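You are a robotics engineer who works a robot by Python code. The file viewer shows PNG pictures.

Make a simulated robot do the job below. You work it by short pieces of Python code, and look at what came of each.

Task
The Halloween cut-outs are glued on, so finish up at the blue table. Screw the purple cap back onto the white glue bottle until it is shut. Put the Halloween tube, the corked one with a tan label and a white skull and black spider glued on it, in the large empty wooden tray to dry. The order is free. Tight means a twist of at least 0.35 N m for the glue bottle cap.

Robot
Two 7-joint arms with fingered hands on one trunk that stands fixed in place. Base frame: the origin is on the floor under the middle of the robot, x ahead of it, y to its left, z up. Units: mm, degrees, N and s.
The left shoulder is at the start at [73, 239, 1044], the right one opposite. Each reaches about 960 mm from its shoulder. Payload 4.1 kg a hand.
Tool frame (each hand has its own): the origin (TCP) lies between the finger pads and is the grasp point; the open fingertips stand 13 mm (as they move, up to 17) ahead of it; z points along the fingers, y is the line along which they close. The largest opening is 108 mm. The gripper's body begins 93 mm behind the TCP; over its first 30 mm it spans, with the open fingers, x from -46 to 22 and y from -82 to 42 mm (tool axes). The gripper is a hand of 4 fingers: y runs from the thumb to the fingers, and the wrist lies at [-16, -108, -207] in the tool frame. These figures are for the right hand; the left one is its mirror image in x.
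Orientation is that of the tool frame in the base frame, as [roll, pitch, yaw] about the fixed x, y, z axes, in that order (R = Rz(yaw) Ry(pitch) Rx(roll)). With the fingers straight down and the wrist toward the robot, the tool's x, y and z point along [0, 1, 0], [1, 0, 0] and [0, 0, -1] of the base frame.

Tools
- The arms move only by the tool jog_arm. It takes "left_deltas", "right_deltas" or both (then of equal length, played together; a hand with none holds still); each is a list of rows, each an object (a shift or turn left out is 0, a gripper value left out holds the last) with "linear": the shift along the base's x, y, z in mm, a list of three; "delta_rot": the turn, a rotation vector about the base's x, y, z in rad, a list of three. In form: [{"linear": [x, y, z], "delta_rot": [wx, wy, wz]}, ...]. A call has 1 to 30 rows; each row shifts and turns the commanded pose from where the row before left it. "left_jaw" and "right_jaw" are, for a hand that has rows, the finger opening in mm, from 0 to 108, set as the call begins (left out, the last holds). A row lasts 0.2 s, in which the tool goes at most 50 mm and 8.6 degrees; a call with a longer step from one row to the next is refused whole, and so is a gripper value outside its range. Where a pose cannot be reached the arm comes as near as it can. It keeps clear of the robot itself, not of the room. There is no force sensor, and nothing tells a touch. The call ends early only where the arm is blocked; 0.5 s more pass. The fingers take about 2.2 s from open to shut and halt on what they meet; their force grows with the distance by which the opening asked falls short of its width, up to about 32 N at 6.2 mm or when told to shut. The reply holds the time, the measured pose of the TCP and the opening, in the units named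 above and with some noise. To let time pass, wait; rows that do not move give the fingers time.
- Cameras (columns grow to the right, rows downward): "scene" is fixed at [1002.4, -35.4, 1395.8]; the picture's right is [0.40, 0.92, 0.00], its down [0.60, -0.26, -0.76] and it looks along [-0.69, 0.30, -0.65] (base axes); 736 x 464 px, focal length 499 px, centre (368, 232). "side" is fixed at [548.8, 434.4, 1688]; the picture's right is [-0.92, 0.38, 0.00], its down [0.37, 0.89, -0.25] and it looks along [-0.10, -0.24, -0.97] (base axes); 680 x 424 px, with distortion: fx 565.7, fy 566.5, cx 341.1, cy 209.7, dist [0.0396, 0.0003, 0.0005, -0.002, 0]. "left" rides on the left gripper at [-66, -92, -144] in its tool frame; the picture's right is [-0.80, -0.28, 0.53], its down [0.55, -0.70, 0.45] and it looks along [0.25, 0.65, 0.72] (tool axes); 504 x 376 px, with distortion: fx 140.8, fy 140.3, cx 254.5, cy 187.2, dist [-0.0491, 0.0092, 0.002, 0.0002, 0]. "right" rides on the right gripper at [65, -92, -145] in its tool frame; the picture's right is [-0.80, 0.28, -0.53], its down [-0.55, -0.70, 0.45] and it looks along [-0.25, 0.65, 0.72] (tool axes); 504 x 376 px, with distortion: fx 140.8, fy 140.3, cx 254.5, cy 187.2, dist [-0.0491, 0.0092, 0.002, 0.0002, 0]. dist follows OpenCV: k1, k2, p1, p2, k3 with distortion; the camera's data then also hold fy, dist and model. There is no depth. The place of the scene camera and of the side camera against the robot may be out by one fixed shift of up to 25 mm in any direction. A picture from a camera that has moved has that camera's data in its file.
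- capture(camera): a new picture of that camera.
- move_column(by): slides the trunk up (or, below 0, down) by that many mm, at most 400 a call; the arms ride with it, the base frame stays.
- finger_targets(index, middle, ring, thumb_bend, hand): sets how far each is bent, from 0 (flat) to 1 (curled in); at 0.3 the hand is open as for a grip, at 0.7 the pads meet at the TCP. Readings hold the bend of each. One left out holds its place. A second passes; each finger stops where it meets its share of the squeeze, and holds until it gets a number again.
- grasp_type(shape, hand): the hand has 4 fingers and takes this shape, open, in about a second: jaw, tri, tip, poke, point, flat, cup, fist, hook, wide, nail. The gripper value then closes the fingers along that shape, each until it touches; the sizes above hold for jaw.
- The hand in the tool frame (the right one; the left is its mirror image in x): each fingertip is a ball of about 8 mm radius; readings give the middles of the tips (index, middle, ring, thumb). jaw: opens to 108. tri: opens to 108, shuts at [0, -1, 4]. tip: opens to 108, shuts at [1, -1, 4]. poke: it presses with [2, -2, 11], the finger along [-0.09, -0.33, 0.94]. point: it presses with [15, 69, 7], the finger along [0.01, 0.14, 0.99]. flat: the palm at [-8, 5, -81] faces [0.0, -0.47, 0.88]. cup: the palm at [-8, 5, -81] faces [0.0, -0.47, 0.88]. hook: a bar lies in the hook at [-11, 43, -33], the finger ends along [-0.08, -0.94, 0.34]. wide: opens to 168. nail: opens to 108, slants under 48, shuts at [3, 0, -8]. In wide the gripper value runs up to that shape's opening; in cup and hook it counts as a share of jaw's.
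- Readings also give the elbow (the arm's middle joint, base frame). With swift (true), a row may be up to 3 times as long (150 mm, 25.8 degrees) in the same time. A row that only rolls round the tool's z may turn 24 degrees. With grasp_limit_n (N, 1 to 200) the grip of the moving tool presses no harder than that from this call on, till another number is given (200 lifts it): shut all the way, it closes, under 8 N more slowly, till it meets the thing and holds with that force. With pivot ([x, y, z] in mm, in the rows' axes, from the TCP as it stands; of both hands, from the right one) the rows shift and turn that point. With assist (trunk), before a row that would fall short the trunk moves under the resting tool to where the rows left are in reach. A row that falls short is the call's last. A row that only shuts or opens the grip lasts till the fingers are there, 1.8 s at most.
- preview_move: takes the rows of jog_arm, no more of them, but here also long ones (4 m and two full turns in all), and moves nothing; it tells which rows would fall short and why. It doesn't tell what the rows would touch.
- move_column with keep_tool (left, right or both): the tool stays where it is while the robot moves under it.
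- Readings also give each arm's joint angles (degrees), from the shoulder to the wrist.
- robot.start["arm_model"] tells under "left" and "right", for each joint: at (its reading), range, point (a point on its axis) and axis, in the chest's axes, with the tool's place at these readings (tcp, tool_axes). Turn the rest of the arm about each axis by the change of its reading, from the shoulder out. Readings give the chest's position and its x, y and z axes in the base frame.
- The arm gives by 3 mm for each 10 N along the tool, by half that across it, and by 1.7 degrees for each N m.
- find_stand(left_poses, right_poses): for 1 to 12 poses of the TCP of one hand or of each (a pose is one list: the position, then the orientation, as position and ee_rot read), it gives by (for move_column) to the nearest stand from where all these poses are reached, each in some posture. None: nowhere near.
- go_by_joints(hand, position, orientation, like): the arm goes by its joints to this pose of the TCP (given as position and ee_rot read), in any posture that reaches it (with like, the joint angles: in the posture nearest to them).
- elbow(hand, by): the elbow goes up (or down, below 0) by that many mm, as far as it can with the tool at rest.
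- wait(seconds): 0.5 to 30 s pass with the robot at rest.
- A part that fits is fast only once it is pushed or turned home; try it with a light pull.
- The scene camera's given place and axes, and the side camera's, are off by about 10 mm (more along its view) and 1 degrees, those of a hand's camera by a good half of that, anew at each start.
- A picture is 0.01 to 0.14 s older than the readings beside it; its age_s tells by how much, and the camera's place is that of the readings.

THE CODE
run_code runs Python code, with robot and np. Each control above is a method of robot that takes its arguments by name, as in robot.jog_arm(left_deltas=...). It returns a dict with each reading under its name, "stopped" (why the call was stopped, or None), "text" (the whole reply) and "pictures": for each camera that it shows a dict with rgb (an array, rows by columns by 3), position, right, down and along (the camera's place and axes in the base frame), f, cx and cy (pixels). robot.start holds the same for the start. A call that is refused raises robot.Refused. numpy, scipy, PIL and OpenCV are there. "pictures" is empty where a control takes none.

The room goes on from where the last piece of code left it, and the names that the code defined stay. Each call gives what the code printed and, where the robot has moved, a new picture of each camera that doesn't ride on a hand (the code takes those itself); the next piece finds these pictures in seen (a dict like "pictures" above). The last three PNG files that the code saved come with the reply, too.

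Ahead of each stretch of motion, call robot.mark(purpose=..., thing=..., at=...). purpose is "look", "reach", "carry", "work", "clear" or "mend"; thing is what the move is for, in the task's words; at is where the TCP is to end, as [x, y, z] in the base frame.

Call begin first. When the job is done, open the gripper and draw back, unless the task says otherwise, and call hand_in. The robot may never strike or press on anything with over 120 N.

Request:
begin()

```text
The code runs in /workdir/runs/start0.
clock: 0.0
left_position: [452.4, 500.2, 1099.3]
left_ee_rot: [-179.9, 0.1, 90.1]
left_grip_width: 107.8
left_shape: jaw
left_bend: [0.3, 0.3, 0.3, 0.3]
left_fingertips: [[-9.5, 61.3, 3.9], [10.0, 62.1, 3.5], [28.0, 61.5, -0.2], [6.7, -61.2, 1.7]]
left_joint angles: [8.8, 91.1, 37.8, 121.6, 94.3, -98.0, 34.6]
left_elbow: [112.0, 618.3, 1074.9]
right_position: [584.2, 8.1, 1030.9]
right_ee_rot: [-179.9, 0.1, 90.0]
right_grip_width: 108.0
right_shape: jaw
right_bend: [0.3, 0.3, 0.3, 0.3]
right_fingertips: [[8.9, 61.0, 3.6], [-9.6, 61.8, 3.9], [-28.1, 62.0, -0.7], [-6.9, -60.6, 2.3]]
right_joint angles: [109.3, 44.9, -73.9, 97.0, -100.5, 86.1, -103.5]
right_elbow: [421.0, -335.3, 1233.2]
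trunk travel left (down, up): [-550.0, 390.0]
chest position: [4.1, 2.9, 1043.3]
chest axes: [[1.0, 0.0004, -0.0033], [-0.0004, 1.0, -0.0018], [0.0033, 0.0018, 1.0]]
at 0 s; pictures: scene, side
```

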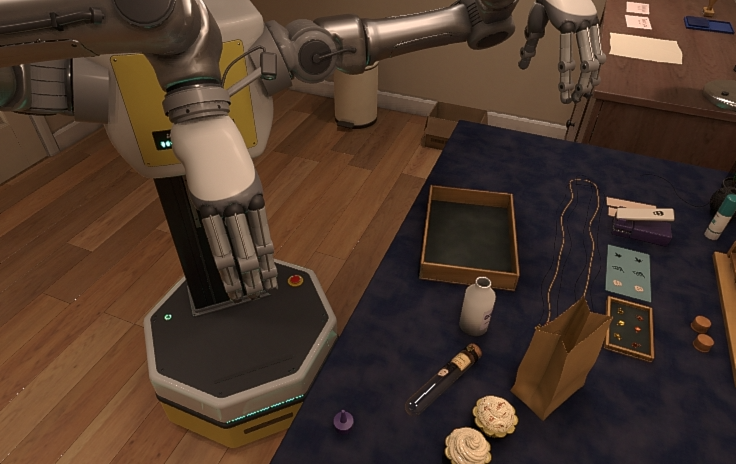

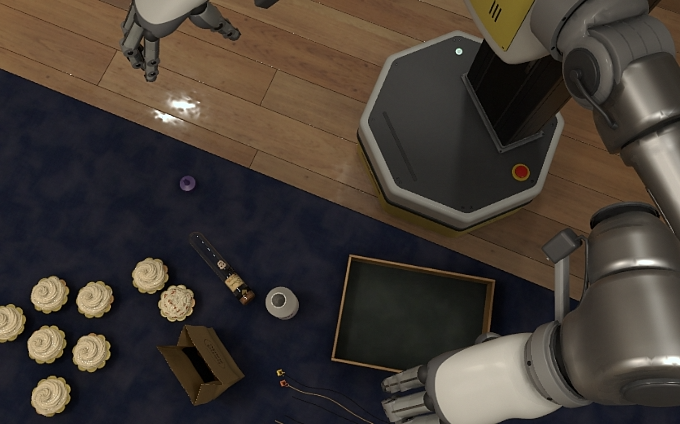

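```python
import numpy as np, cv2, json
from PIL import Image
print(robot.start.keys())
for k,v in robot.start['pictures'].items():
    print(k,{a:(b if a!='rgb' else b.shape) for a,b in v.items()})
print(robot.start['arm_model'])
P={}
for c in ['scene','side','left','right']:
    r=robot.capture(camera=c)
    P[c]=r['pictures'][c]
    print(c,{a:(b if a!='rgb' else b.shape) for a,b in P[c].items()})
def crop(img,x0,y0,x1,y1,s,name):
    im=cv2.resize(np.ascontiguousarray(img[y0:y1,x0:x1]),None,fx=s,fy=s,interpolation=cv2.INTER_CUBIC)
    Image.fromarray(im).save(name)
crop(P['scene']['rgb'],310,250,550,464,4,'a.png')
crop(P['side']['rgb'],130,150,350,350,4,'b.png')
Image.fromarray(cv2.resize(np.hstack([P['left']['rgb'],P['right']['rgb']]),None,fx=1.6,fy=1.6)).save('c.png')
```

```text
dict_keys(['stopped', 'text', 'clock', 'left_position', 'left_ee_rot', 'left_grip_width', 'left_shape', 'left_bend', 'left_fingertips', 'left_joint angles', 'left_elbow', 'right_position', 'right_ee_rot', 'right_grip_width', 'right_shape', 'right_bend', 'right_fingertips', 'right_joint angles', 'right_elbow', 'trunk travel left (down, up)', 'chest position', 'chest axes', 'pictures', 'arm_model'])
scene {'position': array([1002.4,  -35.4, 1395.8]), 'right': array([0.4013, 0.9159, 0.    ]), 'down': array([ 0.5997, -0.2628, -0.7558]), 'along': array([-0.6923,  0.3033, -0.6548]), 'f': 498.8, 'cx': 368.0, 'cy': 232.0, 'age_s': 0.046, 'rgb': (464, 736, 3)}
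right {'position': array([ 492.7,   73.2, 1175.8]), 'right': array([ 0.2836, -0.7971,  0.5331]), 'down': array([-0.7072, -0.5494, -0.4451]), 'along': array([ 0.6477, -0.2507, -0.7195]), 'f': 140.8, 'cx': 254.5, 'cy': 187.2, 'fy': 140.3, 'dist': array([-0.0491,  0.0092,  0.002 ,  0.0002,  0.    ]), 'model': 'radial', 'age_s': 0.018, 'rgb': (376, 504, 3)}
left {'position': array([ 363.2,  434.5, 1242.5]), 'right': array([-0.2826, -0.7987, -0.5313]), 'down': array([-0.7063,  0.5479, -0.4481]), 'along': array([ 0.649 ,  0.2486, -0.719 ]), 'f': 140.8, 'cx': 254.5, 'cy': 187.2, 'fy': 140.3, 'dist': array([-0.0491,  0.0092,  0.002 ,  0.0002,  0.    ]), 'model': 'radial', 'age_s': 0.032, 'rgb': (376, 504, 3)}
side {'position': array([ 548.8,  434.4, 1688. ]), 'right': array([-0.9235,  0.3837,  0.    ]), 'down': array([ 0.3711,  0.893 , -0.2546]), 'along': array([-0.0977, -0.2351, -0.967 ]), 'f': 565.7, 'cx': 341.1, 'cy': 209.7, 'fy': 566.5, 'dist': array([ 0.0396,  0.0003,  0.0005, -0.002 ,  0.    ]), 'model': 'radial', 'age_s': 0.017, 'rgb': (424, 680, 3)}
{'left': {'at': [8.81, 91.08, 37.76, 121.6, 94.34, -98.0, 34.55], 'range': [[-66.0, 170.0], [-23.0, 147.0], [-147.0, 147.0], [2.0, 144.0], [-164.0, 164.0], [-115.0, 115.0], [-172.0, 172.0]], 'point': [[66.5, 163.7, 0.8], [69.9, 237.3, 1.2], [74.7, 352.0, 4.0], [107.8, 618.2, 33.2], [180.0, 584.8, 109.6], [336.1, 512.1, 267.6], [369.4, 512.2, 223.9]], 'axis': [[0.001, -0.9548, -0.2973], [0.9877, -0.0455, 0.1495], [-0.0424, -0.9988, -0.0239], [0.7238, -0.0143, -0.6899], [-0.5644, 0.5629, -0.6037], [-0.4506, -0.8229, -0.3461], [-0.6063, -0.0024, 0.7952]], 'slides': [False, False, False, False, False, False, False], 'tcp': [445.5, 496.5, 61.3], 'tool_axes': [[-0.0005, 1.0, 0.0027], [1.0, 0.0005, 0.0057], [0.0057, 0.0027, -1.0]]},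 'right': {'at': [109.26, 44.94, -73.89, 97.04, -100.48, 86.15, -103.49], 'range': [[-66.0, 170.0], [-23.0, 147.0], [-147.0, 147.0], [2.0, 144.0], [-164.0, 164.0], [-115.0, 115.0], [-172.0, 172.0]], 'point': [[66.5, -167.6, 0.2], [87.0, -232.7, 27.8], [182.8, -273.9, 75.9], [416.7, -340.8, 192.6], [467.9, -246.0, 215.8], [468.2, -12.9, 197.7], [501.5, -12.8, 154.0]], 'axis': [[-0.001, -0.9559, 0.2938], [0.3329, -0.2773, -0.9013], [0.8341, -0.3593, 0.4186], [-0.4419, 0.0192, 0.8969], [0.2255, 0.97, 0.0904], [-0.7734, 0.2347, -0.5889], [0.6063, 0.0024, -0.7953]], 'slides': [False, False, False, False, False, False, False], 'tcp': [577.5, 3.9, -8.6], 'tool_axes': [[-0.0004, 1.0, 0.0027], [1.0, 0.0004, 0.0056], [0.0056, 0.0028, -1.0]]}}
scene {'position': array([1002.4,  -35.4, 1395.8]), 'right': array([0.4013, 0.9159, 0.    ]), 'down': array([ 0.5997, -0.2628, -0.7558]), 'along': array([-0.6923,  0.3033, -0.6548]), 'f': 498.8, 'cx': 368.0, 'cy': 232.0, 'age_s': 0.046, 'rgb': (464, 736, 3)}
side {'position': array([ 548.8,  434.4, 1688. ]), 'right': array([-0.9235,  0.3837,  0.    ]), 'down': array([ 0.3711,  0.893 , -0.2546]), 'along': array([-0.0977, -0.2351, -0.967 ]), 'f': 565.7, 'cx': 341.1, 'cy': 209.7, 'fy': 566.5, 'dist': array([ 0.0396,  0.0003,  0.0005, -0.002 ,  0.    ]), 'model': 'radial', 'age_s': 0.017, 'rgb': (424, 680, 3)}
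left {'position': array([ 363.2,  434.5, 1242.5]), 'right': array([-0.2826, -0.7987, -0.5313]), 'down': array([-0.7063,  0.5479, -0.4481]), 'along': array([ 0.649 ,  0.2486, -0.719 ]), 'f': 140.8, 'cx': 254.5, 'cy': 187.2, 'fy': 140.3, 'dist': array([-0.0491,  0.0092,  0.002 ,  0.0002,  0.    ]), 'model': 'radial', 'age_s': 0.032, 'rgb': (376, 504, 3)}
right {'position': array([ 492.7,   73.2, 1175.8]), 'right': array([ 0.2836, -0.7971,  0.5331]), 'down': array([-0.7072, -0.5494, -0.4451]), 'along': array([ 0.6477, -0.2507, -0.7195]), 'f': 140.8, 'cx': 254.5, 'cy': 187.2, 'fy': 140.3, 'dist': array([-0.0491,  0.0092,  0.002 ,  0.0002,  0.    ]), 'model': 'radial', 'age_s': 0.018, 'rgb': (376, 504, 3)}
at 0 s; pictures: a.png, b.png, c.png
```

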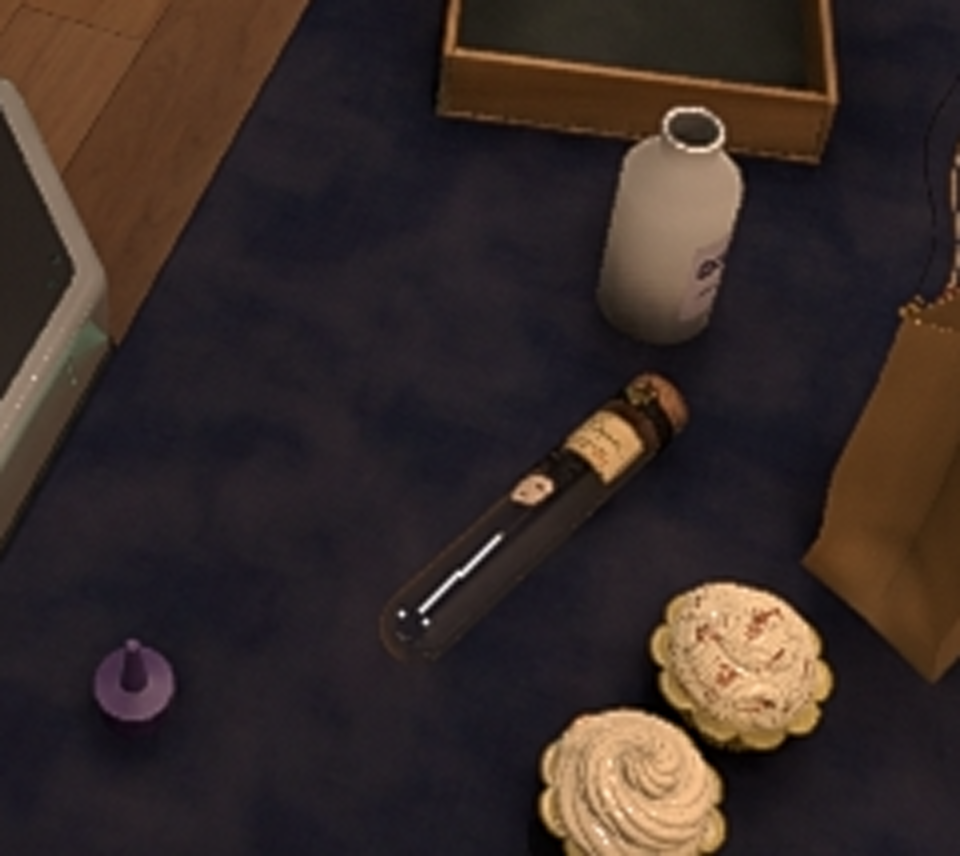

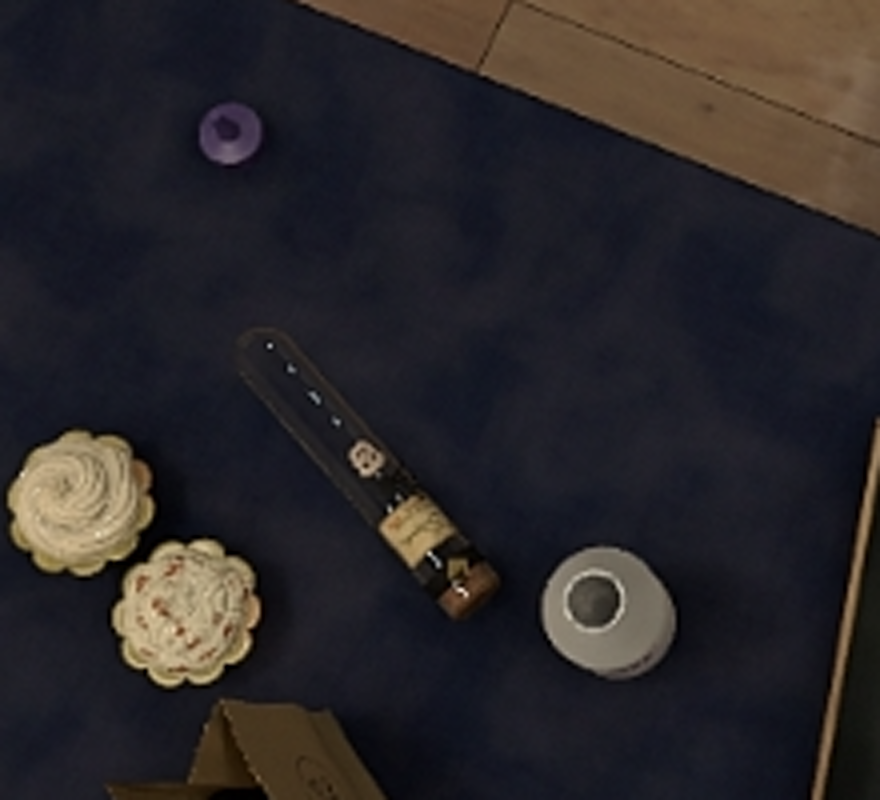

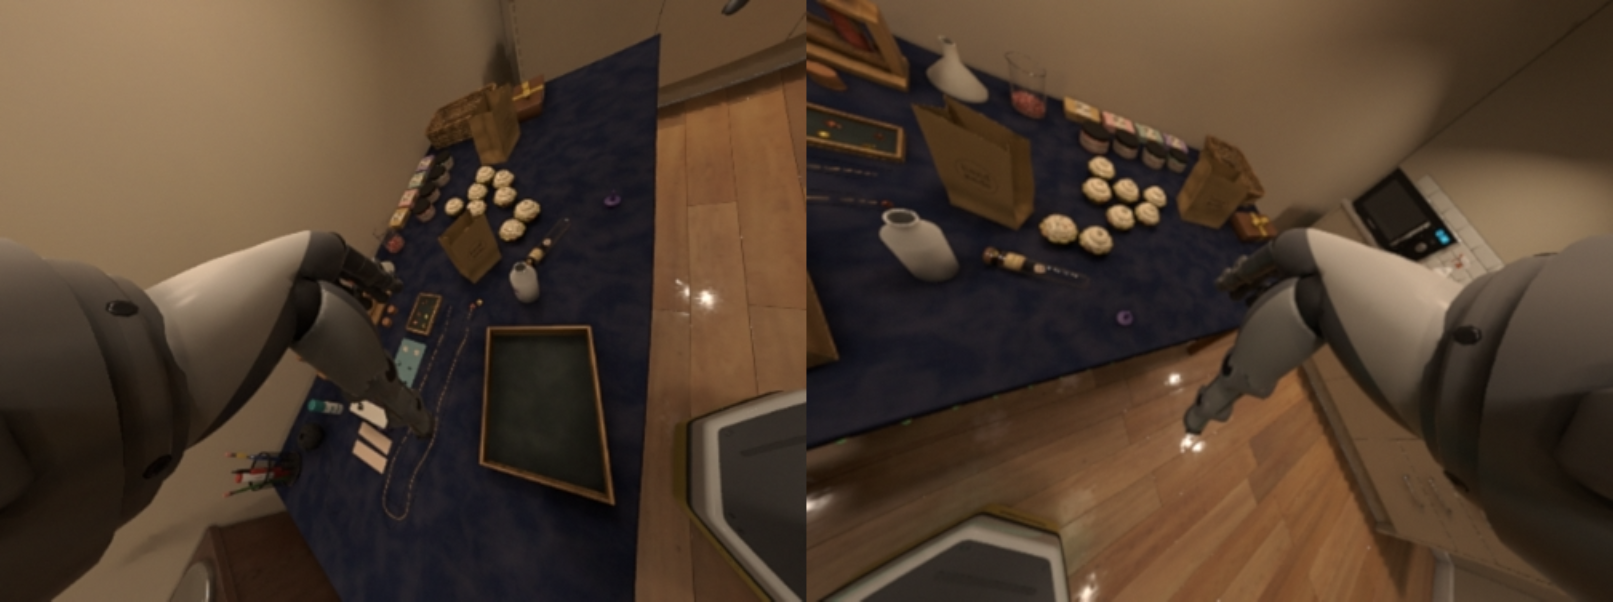

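```python
from scipy.spatial.transform import Rotation as Rot
from scipy.optimize import least_squares
def camR(c): return np.array([c['right'],c['down'],c['along']],float)
def Kd(c):
    K=np.array([[c['f'],0,c['cx']],[0,c.get('fy',c['f']),c['cy']],[0,0,1.]])
    return K,np.array(c.get('dist',np.zeros(5)),float)
def ray(c,u,v):
    K,d=Kd(c)
    p=cv2.undistortPointsIter(np.array([[[u,v]]],float),K,d,None,None,(3,100,1e-9))[0,0]
    w=camR(c).T@np.array([p[0],p[1],1]); return np.array(c['position'],float),w/np.linalg.norm(w)
def proj(c,X):
    K,d=Kd(c); X=np.atleast_2d(np.array(X,float))
    q=(X-np.array(c['position']))@camR(c).T
    x=q[:,0]/q[:,2];y=q[:,1]/q[:,2];r2=x*x+y*y
    f=1+d[0]*r2+d[1]*r2**2+d[4]*r2**3
    xd=x*f+2*d[2]*x*y+d[3]*(r2+2*x*x); yd=y*f+d[2]*(r2+2*y*y)+2*d[3]*x*y
    o=np.stack([K[0,0]*xd+K[0,2],K[1,1]*yd+K[1,2]],1)
    return o[0] if len(o)==1 else o
def onz(c,u,v,z):
    o,w=ray(c,u,v); return o+w*(z-o[2])/w[2]
def tri(obs):
    A=np.zeros((3,3));b=np.zeros(3)
    for c,u,v in obs:
        o,w=ray(c,u,v);M=np.eye(3)-np.outer(w,w);A+=M;b+=M@o
    X=np.linalg.solve(A,b)
    return X,[np.round(proj(c,X)-[u,v],1) for c,u,v in obs]
np.set_printoptions(precision=1,suppress=True,linewidth=150)
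def gcrop(img,x0,y0,x1,y1,s,name=None,step=10,gain=1.0):
    im=cv2.resize(np.ascontiguousarray(img[y0:y1,x0:x1]),None,fx=s,fy=s,interpolation=cv2.INTER_CUBIC)
    im=(255*(np.clip(im/255.,0,1)**(1/gain))).astype(np.uint8)
    for x in range((x0//step+1)*step,x1,step):
        X=int((x-x0+.5)*s); cv2.line(im,(X,0),(X,8),(0,255,0),1); cv2.putText(im,str(x),(X-12,20),0,.35,(0,255,0),1)
    for y in range((y0//step+1)*step,y1,step):
        Y=int((y-y0+.5)*s); cv2.line(im,(0,Y),(8,Y),(0,255,0),1); cv2.putText(im,str(y),(10,Y+4),0,.35,(0,255,0),1)
    if name: Image.fromarray(im).save(name)
    return im
print('cap tip',tri([(P['scene'],343,411),(P['side'],186.5,181.5)]))
print('neck',tri([(P['scene'],483,282),(P['side'],278.3,299.7)]))
print('skull',tri([(P['scene'],442.7,372),(P['side'],221.3,264)]))
gcrop(P['left']['rgb'],280,100,410,330,5,'a.png',gain=1.4)
gcrop(P['right']['rgb'],0,100,230,240,5,'b.png',gain=1.4)
gcrop(P['scene']['rgb'],400,170,540,310,7,'c.png',gain=1.4)
```

```text
cap tip (array([676.1,  72. , 787.5]), [array([0.2, 0.1]), array([ 0.1, -0.2])])
neck (array([602.5, 323.6, 856.5]), [array([-1.4, -0.4]), array([-0.6,  1.3])])
skull (array([671.5, 224.1, 779.6]), [array([-1.1, -0.4]), array([-0.4,  1. ])])
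at 0 s; pictures: a.png, b.png, c.png
```

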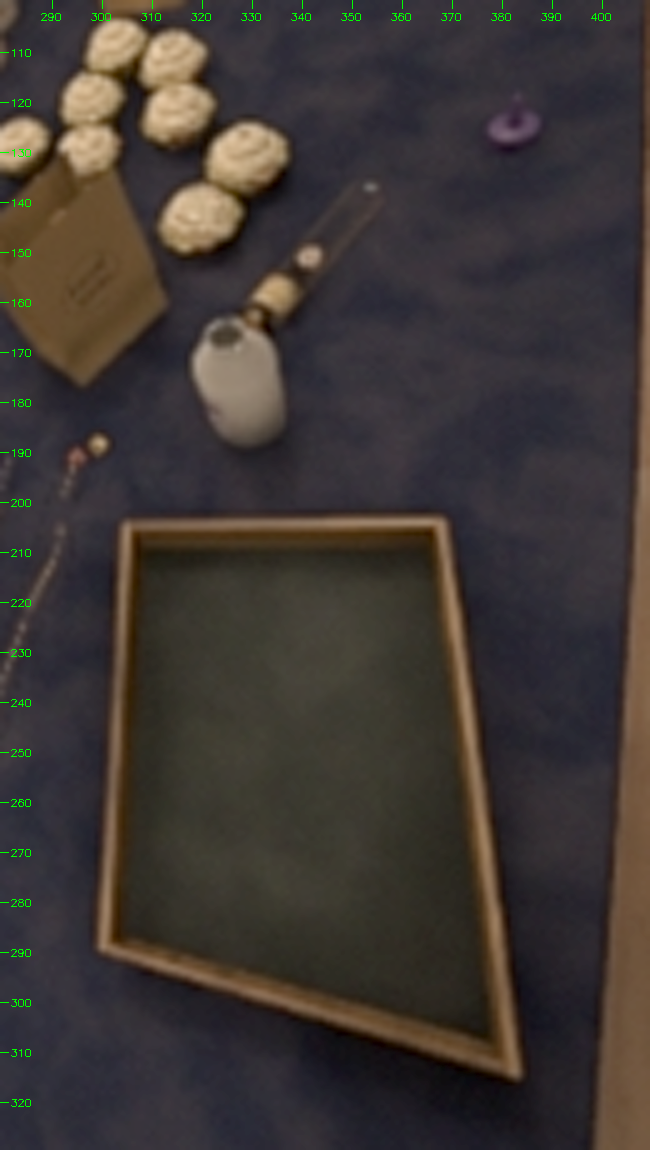

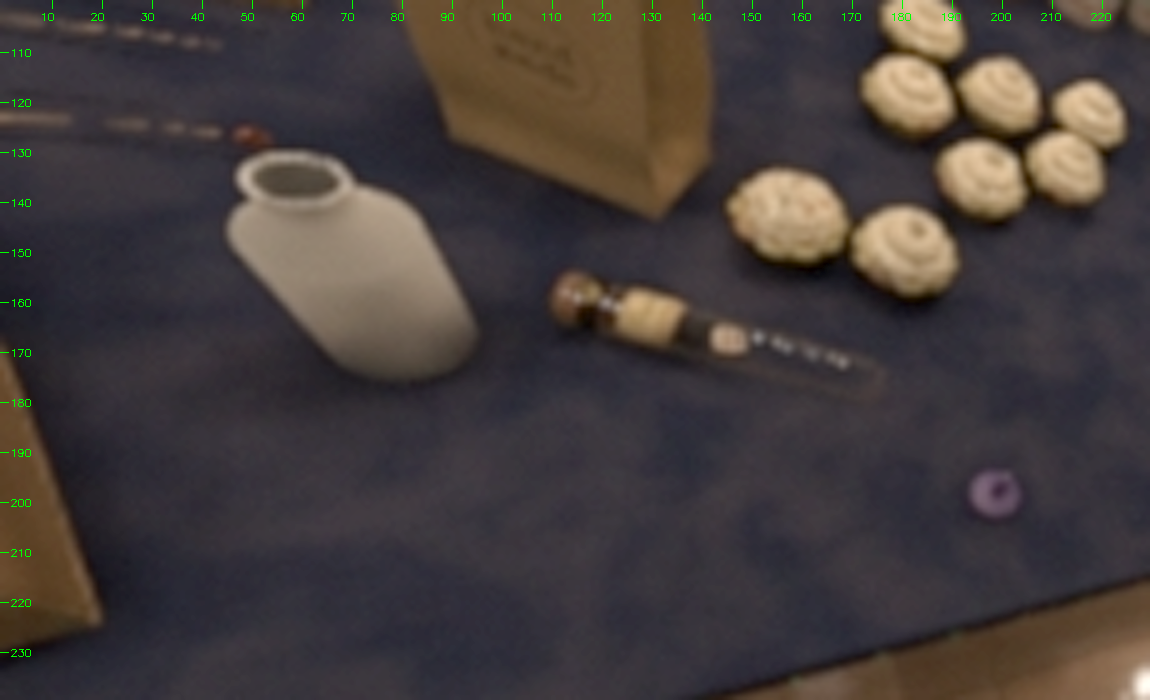

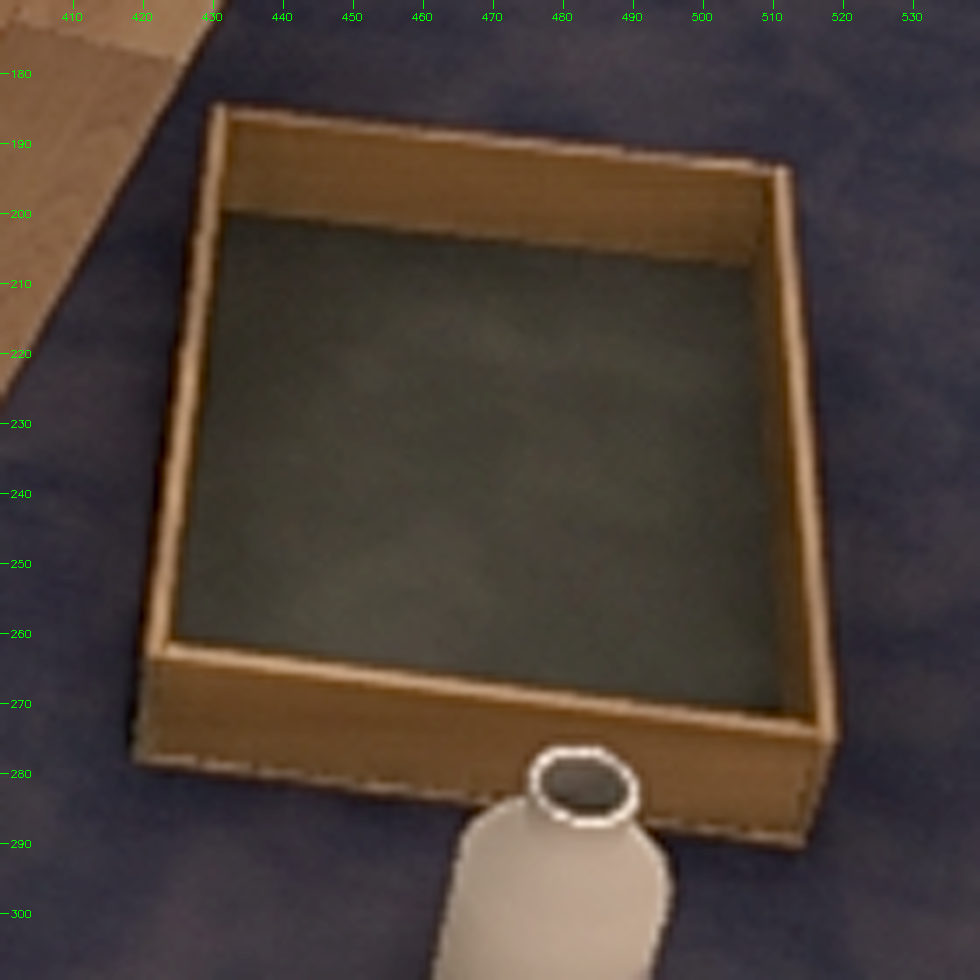

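```python
def TR(r,h):
    return np.array(r[h+'_position'],float),Rot.from_euler('xyz',r[h+'_ee_rot'],degrees=True).as_matrix()
def tips(r,h):
    p,R=TR(r,h); return p+np.array(r[h+'_fingertips'])@R.T
r0=robot.start
def mark_pts(im,c,X,x0,y0,s,col=(255,0,0)):
    for q in np.atleast_2d(proj(c,X)):
        cv2.circle(im,(int((q[0]-x0+.5)*s),int((q[1]-y0+.5)*s)),3,col,-1)
    return im
a=mark_pts(gcrop(P['scene']['rgb'],200,230,300,320,6,gain=1.4),P['scene'],tips(r0,'right'),200,230,6)
b=mark_pts(gcrop(P['scene']['rgb'],510,30,610,120,6,gain=1.4),P['scene'],tips(r0,'left'),510,30,6)
Image.fromarray(np.hstack([a,b])).save('a.png')
a=mark_pts(gcrop(P['side']['rgb'],110,10,260,100,5,gain=1.4),P['side'],tips(r0,'right'),110,10,5)
b=mark_pts(gcrop(P['side']['rgb'],360,334,480,424,5,gain=1.4),P['side'],tips(r0,'left'),360,334,5)
Image.fromarray(np.hstack([a,b])).save('b.png')
gcrop(P['side']['rgb'],250,240,510,400,5,'c.png',gain=1.4)
for h in ['left','right']:
    for c in ['scene','side']: print(h,c,proj(P[c],tips(r0,h)))
```

```text
left scene [[573.2  85.3]
 [584.7  82.9]
 [595.1  78.1]
 [528.1  51.2]]
left side [[395.5 399.9]
 [402.9 419.8]
 [411.6 438.5]
 [514.2 366.3]]
right scene [[273.7 282. ]
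 [256.  288.2]
 [236.8 290.7]
 [232.3 215.5]]
right side [[145.7  77.4]
 [140.6  65.5]
 [134.7  51.6]
 [231.3  34.4]]
at 0 s; pictures: a.png, b.png, c.png
```

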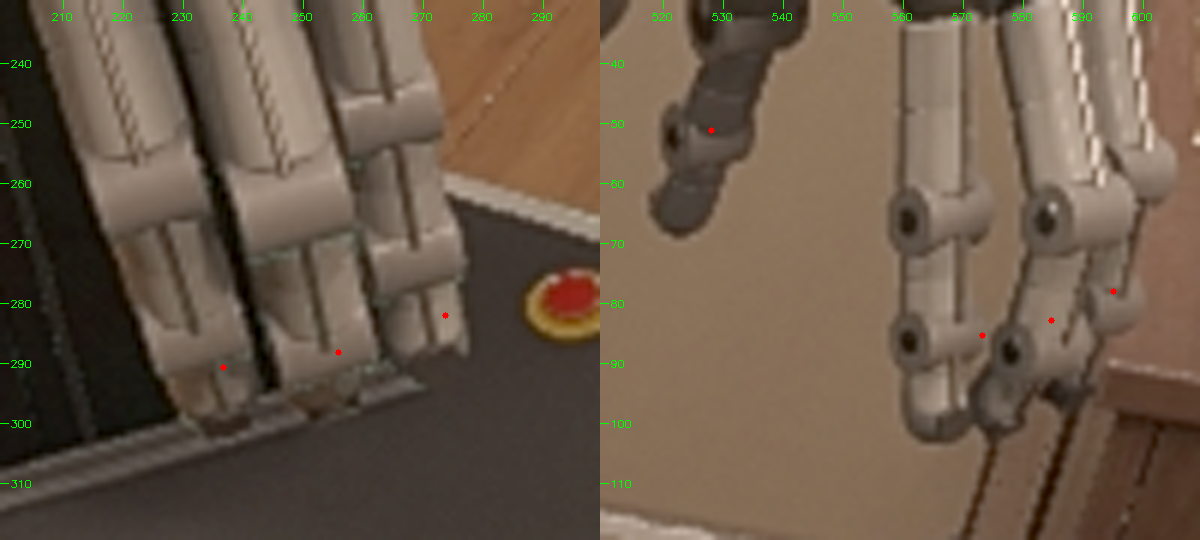

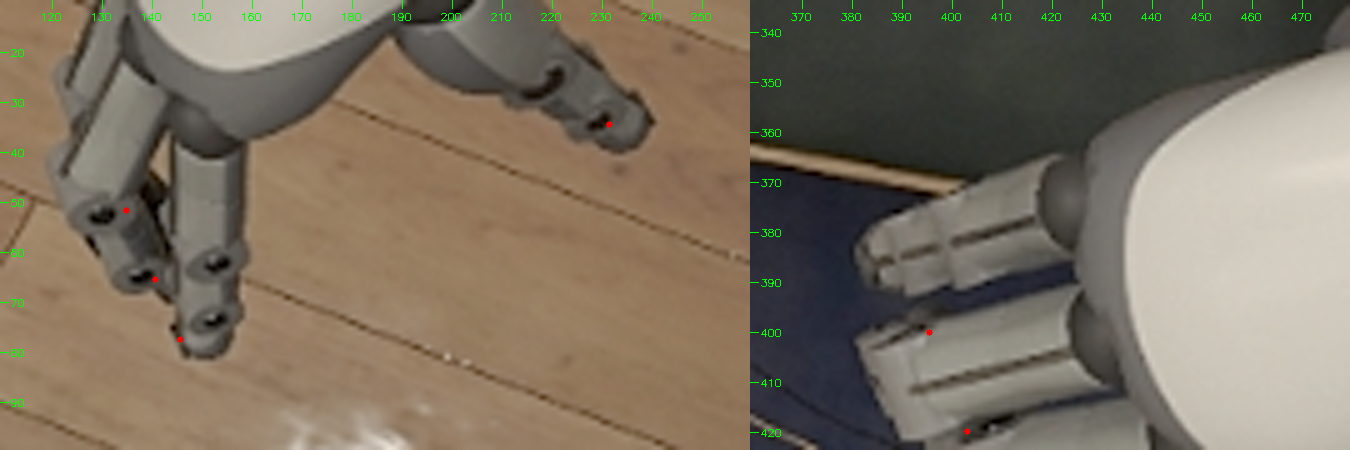

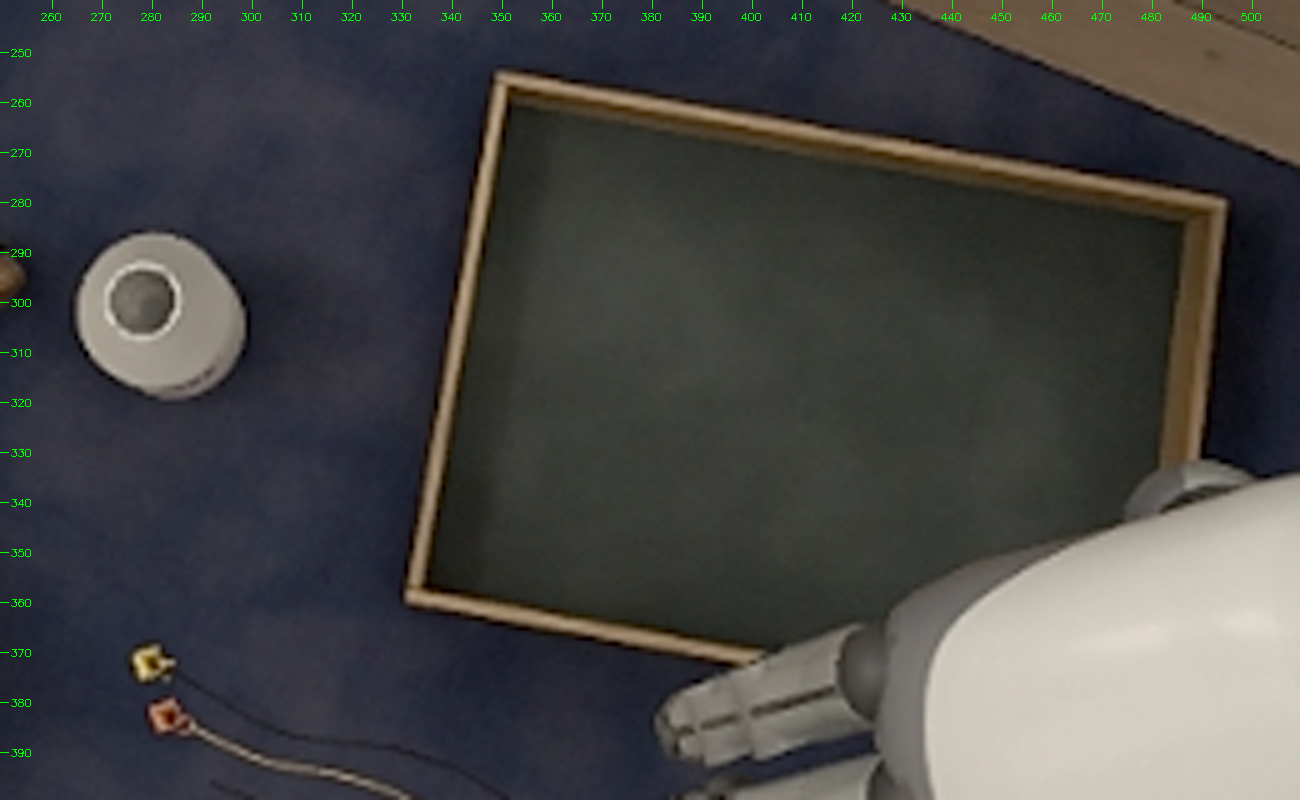

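```python
feat={
'A':dict(scene=(420.2,262.5),side=(349,253.8),left=(368.8,203)),
'B':dict(scene=(519,274.5),side=(330.5,360),left=(303.8,203.5)),
'C':dict(scene=(430,184.3),side=(495,279.3),left=(384,315.5)),
'D':dict(scene=(512.5,193.3),left=(299,290)),
'mouth':dict(scene=(483,282),side=(278.2,299.6),left=(324.8,166.5),right=(58.7,135.5)),
'skull':dict(scene=(442.7,372),side=(221.3,264),left=(341.5,150.8),right=(145.5,167.3)),
'captip':dict(scene=(343,411),side=(186.5,181.5),left=(383.2,119),right=(199.7,197.5)),
'red':dict(side=(283,382.7),left=(295,190.7),right=(49.8,126.5)),
'yel':dict(side=(279.3,372),left=(299.3,188.2)),
}
for k,f in feat.items():
    print(k,tri([(P[c],)+uv for c,uv in f.items()]))
a=mark_pts(gcrop(P['left']['rgb'],180,130,300,290,5,gain=1.6),P['left'],tips(r0,'left'),180,130,5)
b=mark_pts(gcrop(P['right']['rgb'],210,130,330,290,5,gain=1.6),P['right'],tips(r0,'right'),210,130,5)
Image.fromarray(np.hstack([a,b])).save('a.png')
gcrop(P['scene']['rgb'],320,330,560,464,5,'b.png',gain=1.6)
gcrop(P['side']['rgb'],120,160,320,410,4,'c.png',gain=1.6)
```

```text
A (array([479.4, 295.1, 796.9]), [array([ 2. , -0.1]), array([-1.2,  4.2]), array([ 4.7, -0.1])])
B (array([570. , 436. , 799.8]), [array([ 3.7, -2.2]), array([-2.,  6.]), array([4.9, 0.1])])
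C (array([278.4, 424. , 792.7]), [array([ 0.7, -0. ]), array([1.8, 5.6]), array([ 6.1, -0.4])])
D (array([368.8, 575.3, 787.3]), [array([ 4.4, -0.6]), array([3.4, 0.8])])
mouth (array([606.9, 329.5, 868.3]), [array([ 4.9, -5.2]), array([-2.7,  5.7]), array([ 3.7, -0.6]), array([4.6, 4.3])])
skull (array([676.3, 231.5, 790.7]), [array([ 5.9, -4. ]), array([-3.2,  5.3]), array([ 3.3, -0.7]), array([1.7, 2.7])])
captip (array([682.1,  77.7, 799.9]), [array([ 5.7, -2.6]), array([-4.3,  1.9]), array([3.4, 0.5]), array([1.2, 0.7])])
red (array([647. , 440.5, 784.2]), [array([-0.2,  6.5]), array([ 2.6, -1.2]), array([-2.7, -0.2])])
yel (array([641.6, 424.2, 794.7]), [array([2.3, 5.6]), array([ 2.1, -1.4])])
at 0 s; pictures: a.png, b.png, c.png
```

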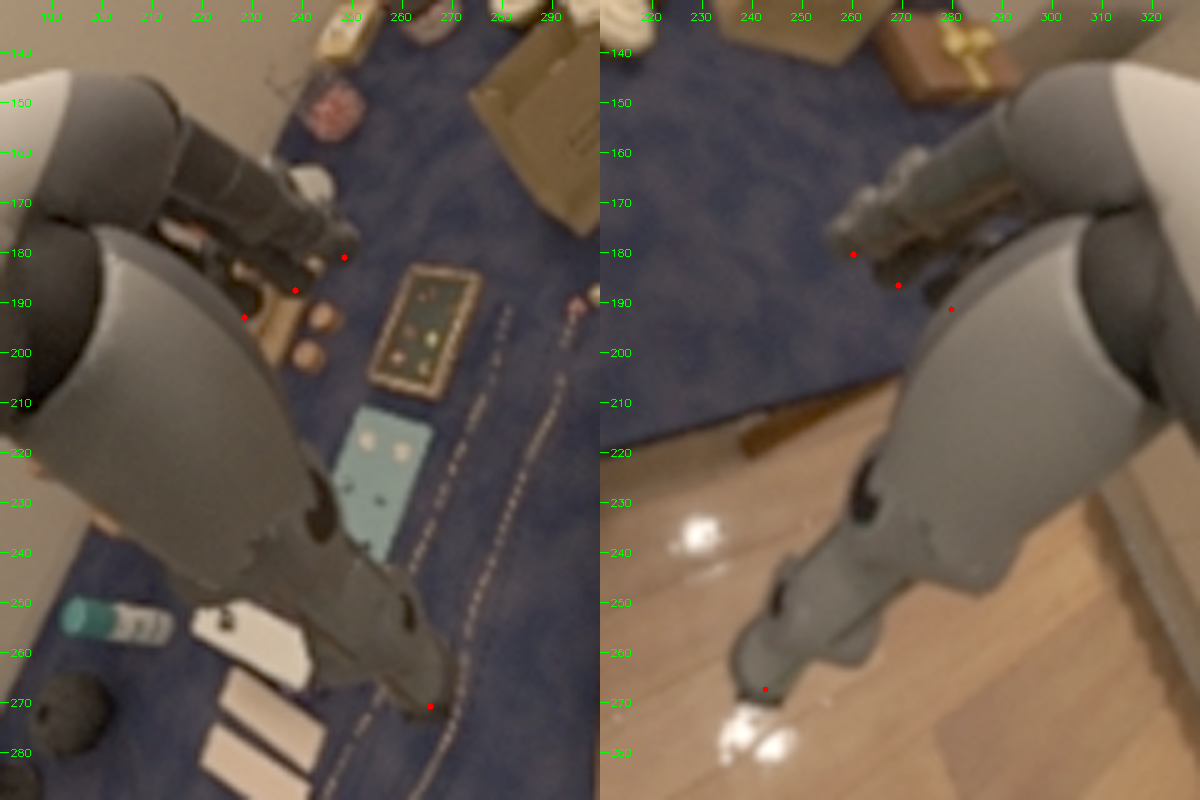

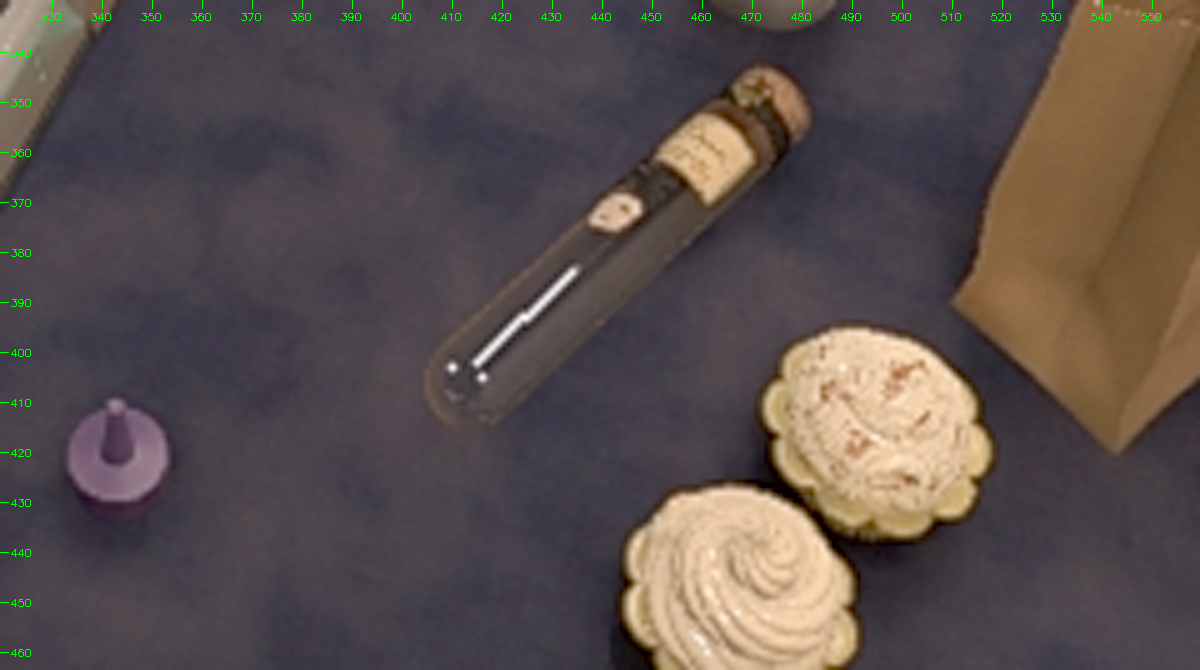

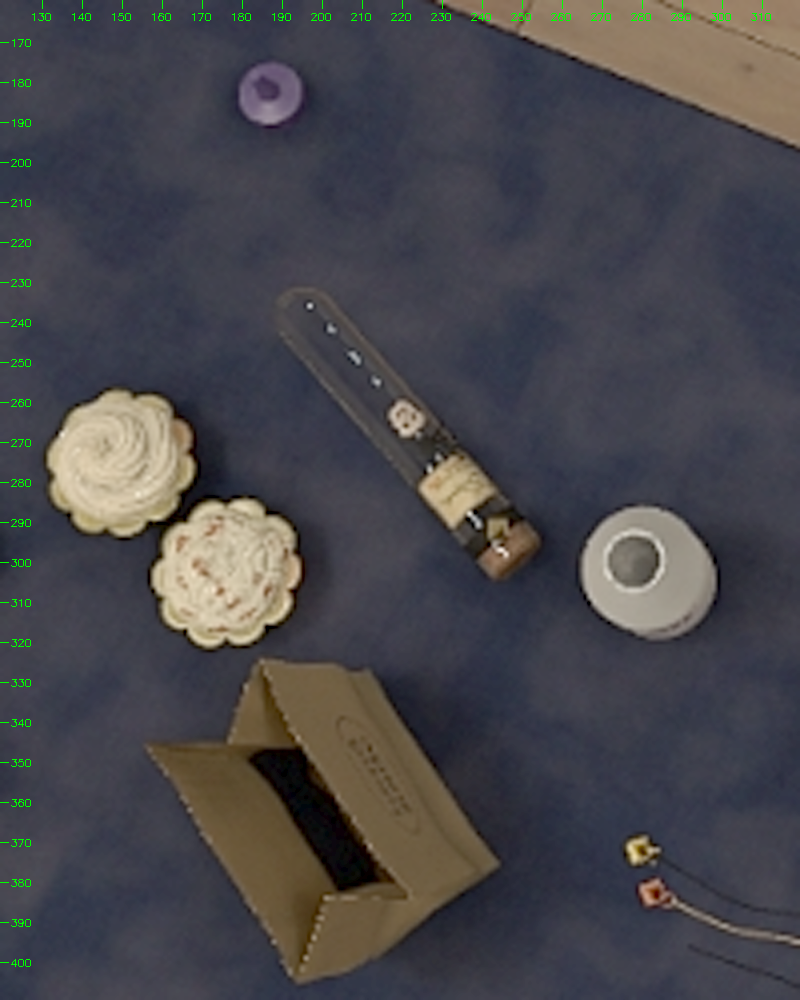

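```python
for c in P: P[c]['name']=c
CN=['scene','side','left','right']
def corr(c,x=None):
    if x is None: x=XC
    i=CN.index(c['name']); v=x[3+6*i:9+6*i]
    R=camR(c); R2=Rot.from_rotvec(np.radians(v[3:])).as_matrix()@R
    pos=np.array(c['position'],float)+R.T@v[:3]+(x[:3] if i<2 else 0)
    d=dict(c); d.update(position=pos,right=R2[0],down=R2[1],along=R2[2]); return d
OBS=[]  # (cam, name or point, uv, sigma)
feat['captip']['side']=(186.2,181); feat['captip']['scene']=(343,410.7)
feat['bag1']=dict(scene=(510.3,390),side=(211,327),left=(313,160.5),right=(131.3,143.3))
feat['bag2']=dict(side=(244.3,375.5),left=(296,176.5),right=(89.5,126.5))
feat['bag3']=dict(scene=(543,420.3),right=(141.8,131.5))
feat['star']=dict(scene=(470,347),side=(244.5,291.5),left=(330.5,163))
for k,f in feat.items():
    for c,uv in f.items(): OBS.append((P[c],k,uv,0.5 if k[:3]!='bag' else 0.8))
tl,tr=tips(r0,'left'),tips(r0,'right')
OBS+= [(P['scene'],tl[3],(523.5,63.5),1.5),(P['scene'],tl[0],(565.5,97.5),1.5),(P['scene'],tl[1],(576,96.5),1.5),
 (P['scene'],tr[2],(235.5,295),2.5),(P['scene'],tr[1],(253.5,292),2.5),(P['scene'],tr[0],(270,283),3),
 (P['side'],tr[3],(233.5,34),2),(P['side'],tr[0],(150,75),2),(P['side'],tl[0],(390,385),3),
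 (P['left'],tl[0],(247.5,177.5),1.2),(P['left'],tl[1],(238.3,184.3),1.2),(P['left'],tl[2],(228,189.3),1.2),(P['left'],tl[3],(264.5,267),1.5),
 (P['right'],tr[0],(259.5,177.3),1.2),(P['right'],tr[1],(268.5,182.8),1.2),(P['right'],tr[2],(278.5,187.5),1.2),(P['right'],tr[3],(242,263.5),1.5)]
def BA(OBS,extra=None,verbose=True):
    names=sorted({o[1] for o in OBS if isinstance(o[1],str)})
    X0=[tri([(o[0],)+tuple(o[2]) for o in OBS if isinstance(o[1],str) and o[1]==n])[0] for n in names]
    sig=np.r_[[12]*3,[6,6,10,.7,.7,.7]*2,[3.5,3.5,5,.45,.45,.45]*2]
    def res(v,full=False):
        x=v[:27];pts=dict(zip(names,v[27:].reshape(-1,3)));cache={}
        r=[]
        for c,n,uv,s in OBS:
            if id(c) not in cache: cache[id(c)]=corr(c,x)
            r.append((proj(cache[id(c)],pts[n] if isinstance(n,str) else n)-uv)/(1 if full else s))
        if full: return r,pts
        return np.r_[np.concatenate(r),x/sig,extra(pts) if extra else []]
    s=least_squares(res,np.r_[np.zeros(27),np.concatenate(X0)],loss='soft_l1',f_scale=2)
    r,pts=res(s.x,True); C=np.linalg.inv(s.jac.T@s.jac); sd=np.sqrt(np.diag(C))
    if verbose:
        print(s.x[:3]);print(s.x[3:27].reshape(4,6))
        for i,n in enumerate(names): print(n,pts[n],sd[27+3*i:30+3*i])
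        for o,e in zip(OBS,r):
            if np.linalg.norm(e)>1.5*o[3]: print('  res',o[0]['name'],o[1],e)
    return s.x[:27],pts
def ex0(p): return [(p['A'][2]-p[k][2])/.5 for k in 'BCD']+[(p['bag1'][2]-p['bag2'][2])/.7,(p['bag1'][2]-p['bag3'][2])/.7]
XC,pts=BA(OBS,ex0)
```

```text
[ 4.1  3.4 14.7]
[[ -1.4   3.1  -6.5  -0.1  -0.3   0.9]
 [  3.1   1.6 -16.    0.5  -0.2  -0. ]
 [ -0.1   3.2  -1.8   0.3  -0.5   0. ]
 [  0.6   4.1  -0.6   0.1  -0.1   0.1]]
A [476.3 304.1 802.5] [1.5 1.2 2.3]
B [567.8 447.  802.6] [1.5 1.5 2.3]
C [274.8 433.4 802.5] [2.2 1.6 2.4]
D [366.4 577.3 802.4] [2.1 2.1 2.4]
bag1 [729.4 323.2 763.1] [1.8 1.6 2.7]
bag2 [705.3 416.1 763.3] [1.9 1.8 2.8]
bag3 [786.1 337.7 763. ] [2.  2.  2.8]
captip [682.   79.8 794.4] [1.6 1.3 2.6]
mouth [605.8 336.6 865.8] [1.2 1.2 1.8]
red [652.  450.1 764.9] [1.7 1.7 3. ]
skull [676.7 236.5 786.3] [1.5 1.2 2.4]
star [656.4 294.5 790.2] [1.5 1.3 2.4]
yel [651.9 432.3 762.7] [1.9 1.7 5.5]
  res side captip [-0.1 -0.9]
  res left captip [0.1 1.3]
  res right captip [-0.2 -0.8]
at 0 s; pictures: none, as the robot has not moved
```

```python
def circ(cx,cy,z,r,n=48):
    t=np.linspace(0,2*np.pi,n); return np.stack([cx+r*np.cos(t),cy+r*np.sin(t),np.full(n,z)],1)
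def over(c,curves,ctr,half,s,gain=1.6,cor=True):
    cc=corr(c) if cor else c; q=proj(cc,ctr); H,W=c['rgb'].shape[:2]
    x0=int(np.clip(q[0]-half,0,W-2*half));y0=int(np.clip(q[1]-half,0,H-2*half))
    im=gcrop(c['rgb'],x0,y0,x0+2*half,y0+2*half,s,gain=gain)
    for cv in curves:
        p=(np.atleast_2d(proj(cc,cv))-[x0,y0]+.5)*s
        if len(p)>6: cv2.polylines(im,[np.round(p*8).astype(np.int32)],False,(0,255,255),1,cv2.LINE_AA,3)
        else:
            for a in p: cv2.circle(im,(int(a[0]),int(a[1])),2,(255,0,0),-1)
    return im
ZT=762
cx,cy=682,79.8
cur=[circ(cx,cy,ZT,14.3),circ(cx,cy,ZT+15,14.3),np.array([[cx,cy,794.4]])]
Image.fromarray(np.hstack([over(P[c],cur,[cx,cy,775],20,10) for c in ['scene','side','left','right']])).save('a.png')
bx,by=605.8,336.6
cur=[circ(bx,by,ZT,23.5),circ(bx,by,ZT+80,23.5),circ(bx,by,865.8,12),circ(bx,by,856,12)]
Image.fromarray(np.hstack([over(P[c],cur,[bx,by,815],40,5) for c in ['scene','side','left','right']])).save('b.png')
sc,sd_=corr(P['scene']),corr(P['side'])
for z in (775,):
    print('tube ends',onz(sc,408,411,z),onz(sd_,191,233.5,z),onz(sc,477.5,346.5,z),onz(sd_,250.5,299.5,z))
    print('edges',onz(sd_,220,252.5,z),onz(sd_,208.5,262.5,z))
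print('cupcakes',onz(sd_,149.5,275,790),onz(sd_,176,302.5,790))
print('bag top',tri([(sc,586,297),(sd_,222,384)]),tri([(sc,560,339),(sd_,185,324.5)]))
print('edge',onz(sd_,0,69,ZT),onz(sd_,320,196,ZT),onz(sd_,510,272,ZT))
print('trayfloor',[onz(sc,430.5,199.8,z) for z in (764,767,770)], onz(sc,418.3,278.3,762),onz(sc,514.3,290.3,762))
```

```text
tube ends [706.6 166.  775. ] [707.5 164.9 775. ] [651.6 314.3 775. ] [653.4 307.5 775. ]
edges [673.4 214.4 775. ] [696.7 223.  775. ]
cupcakes [789.3 208.9 790. ] [763.8 267.8 790. ]
bag top (array([714.6, 419.4, 910. ]), [array([-1.1, -0.3]), array([-0.5,  0.9])]) (array([746.4, 332.8, 908.1]), [array([-12. ,  -3.9]), array([-5.9,  9.4])])
edge [ 926.7 -261.1  762. ] [480.3 184.1 762. ] [233.3 431.3 762. ]
trayfloor [array([279.2, 436.3, 764. ]), array([282.6, 434.1, 767. ]), array([286. , 431.9, 770. ])] [475.7 304.  762. ] [566.6 447.7 762. ]
at 0 s; pictures: a.png, b.png
```

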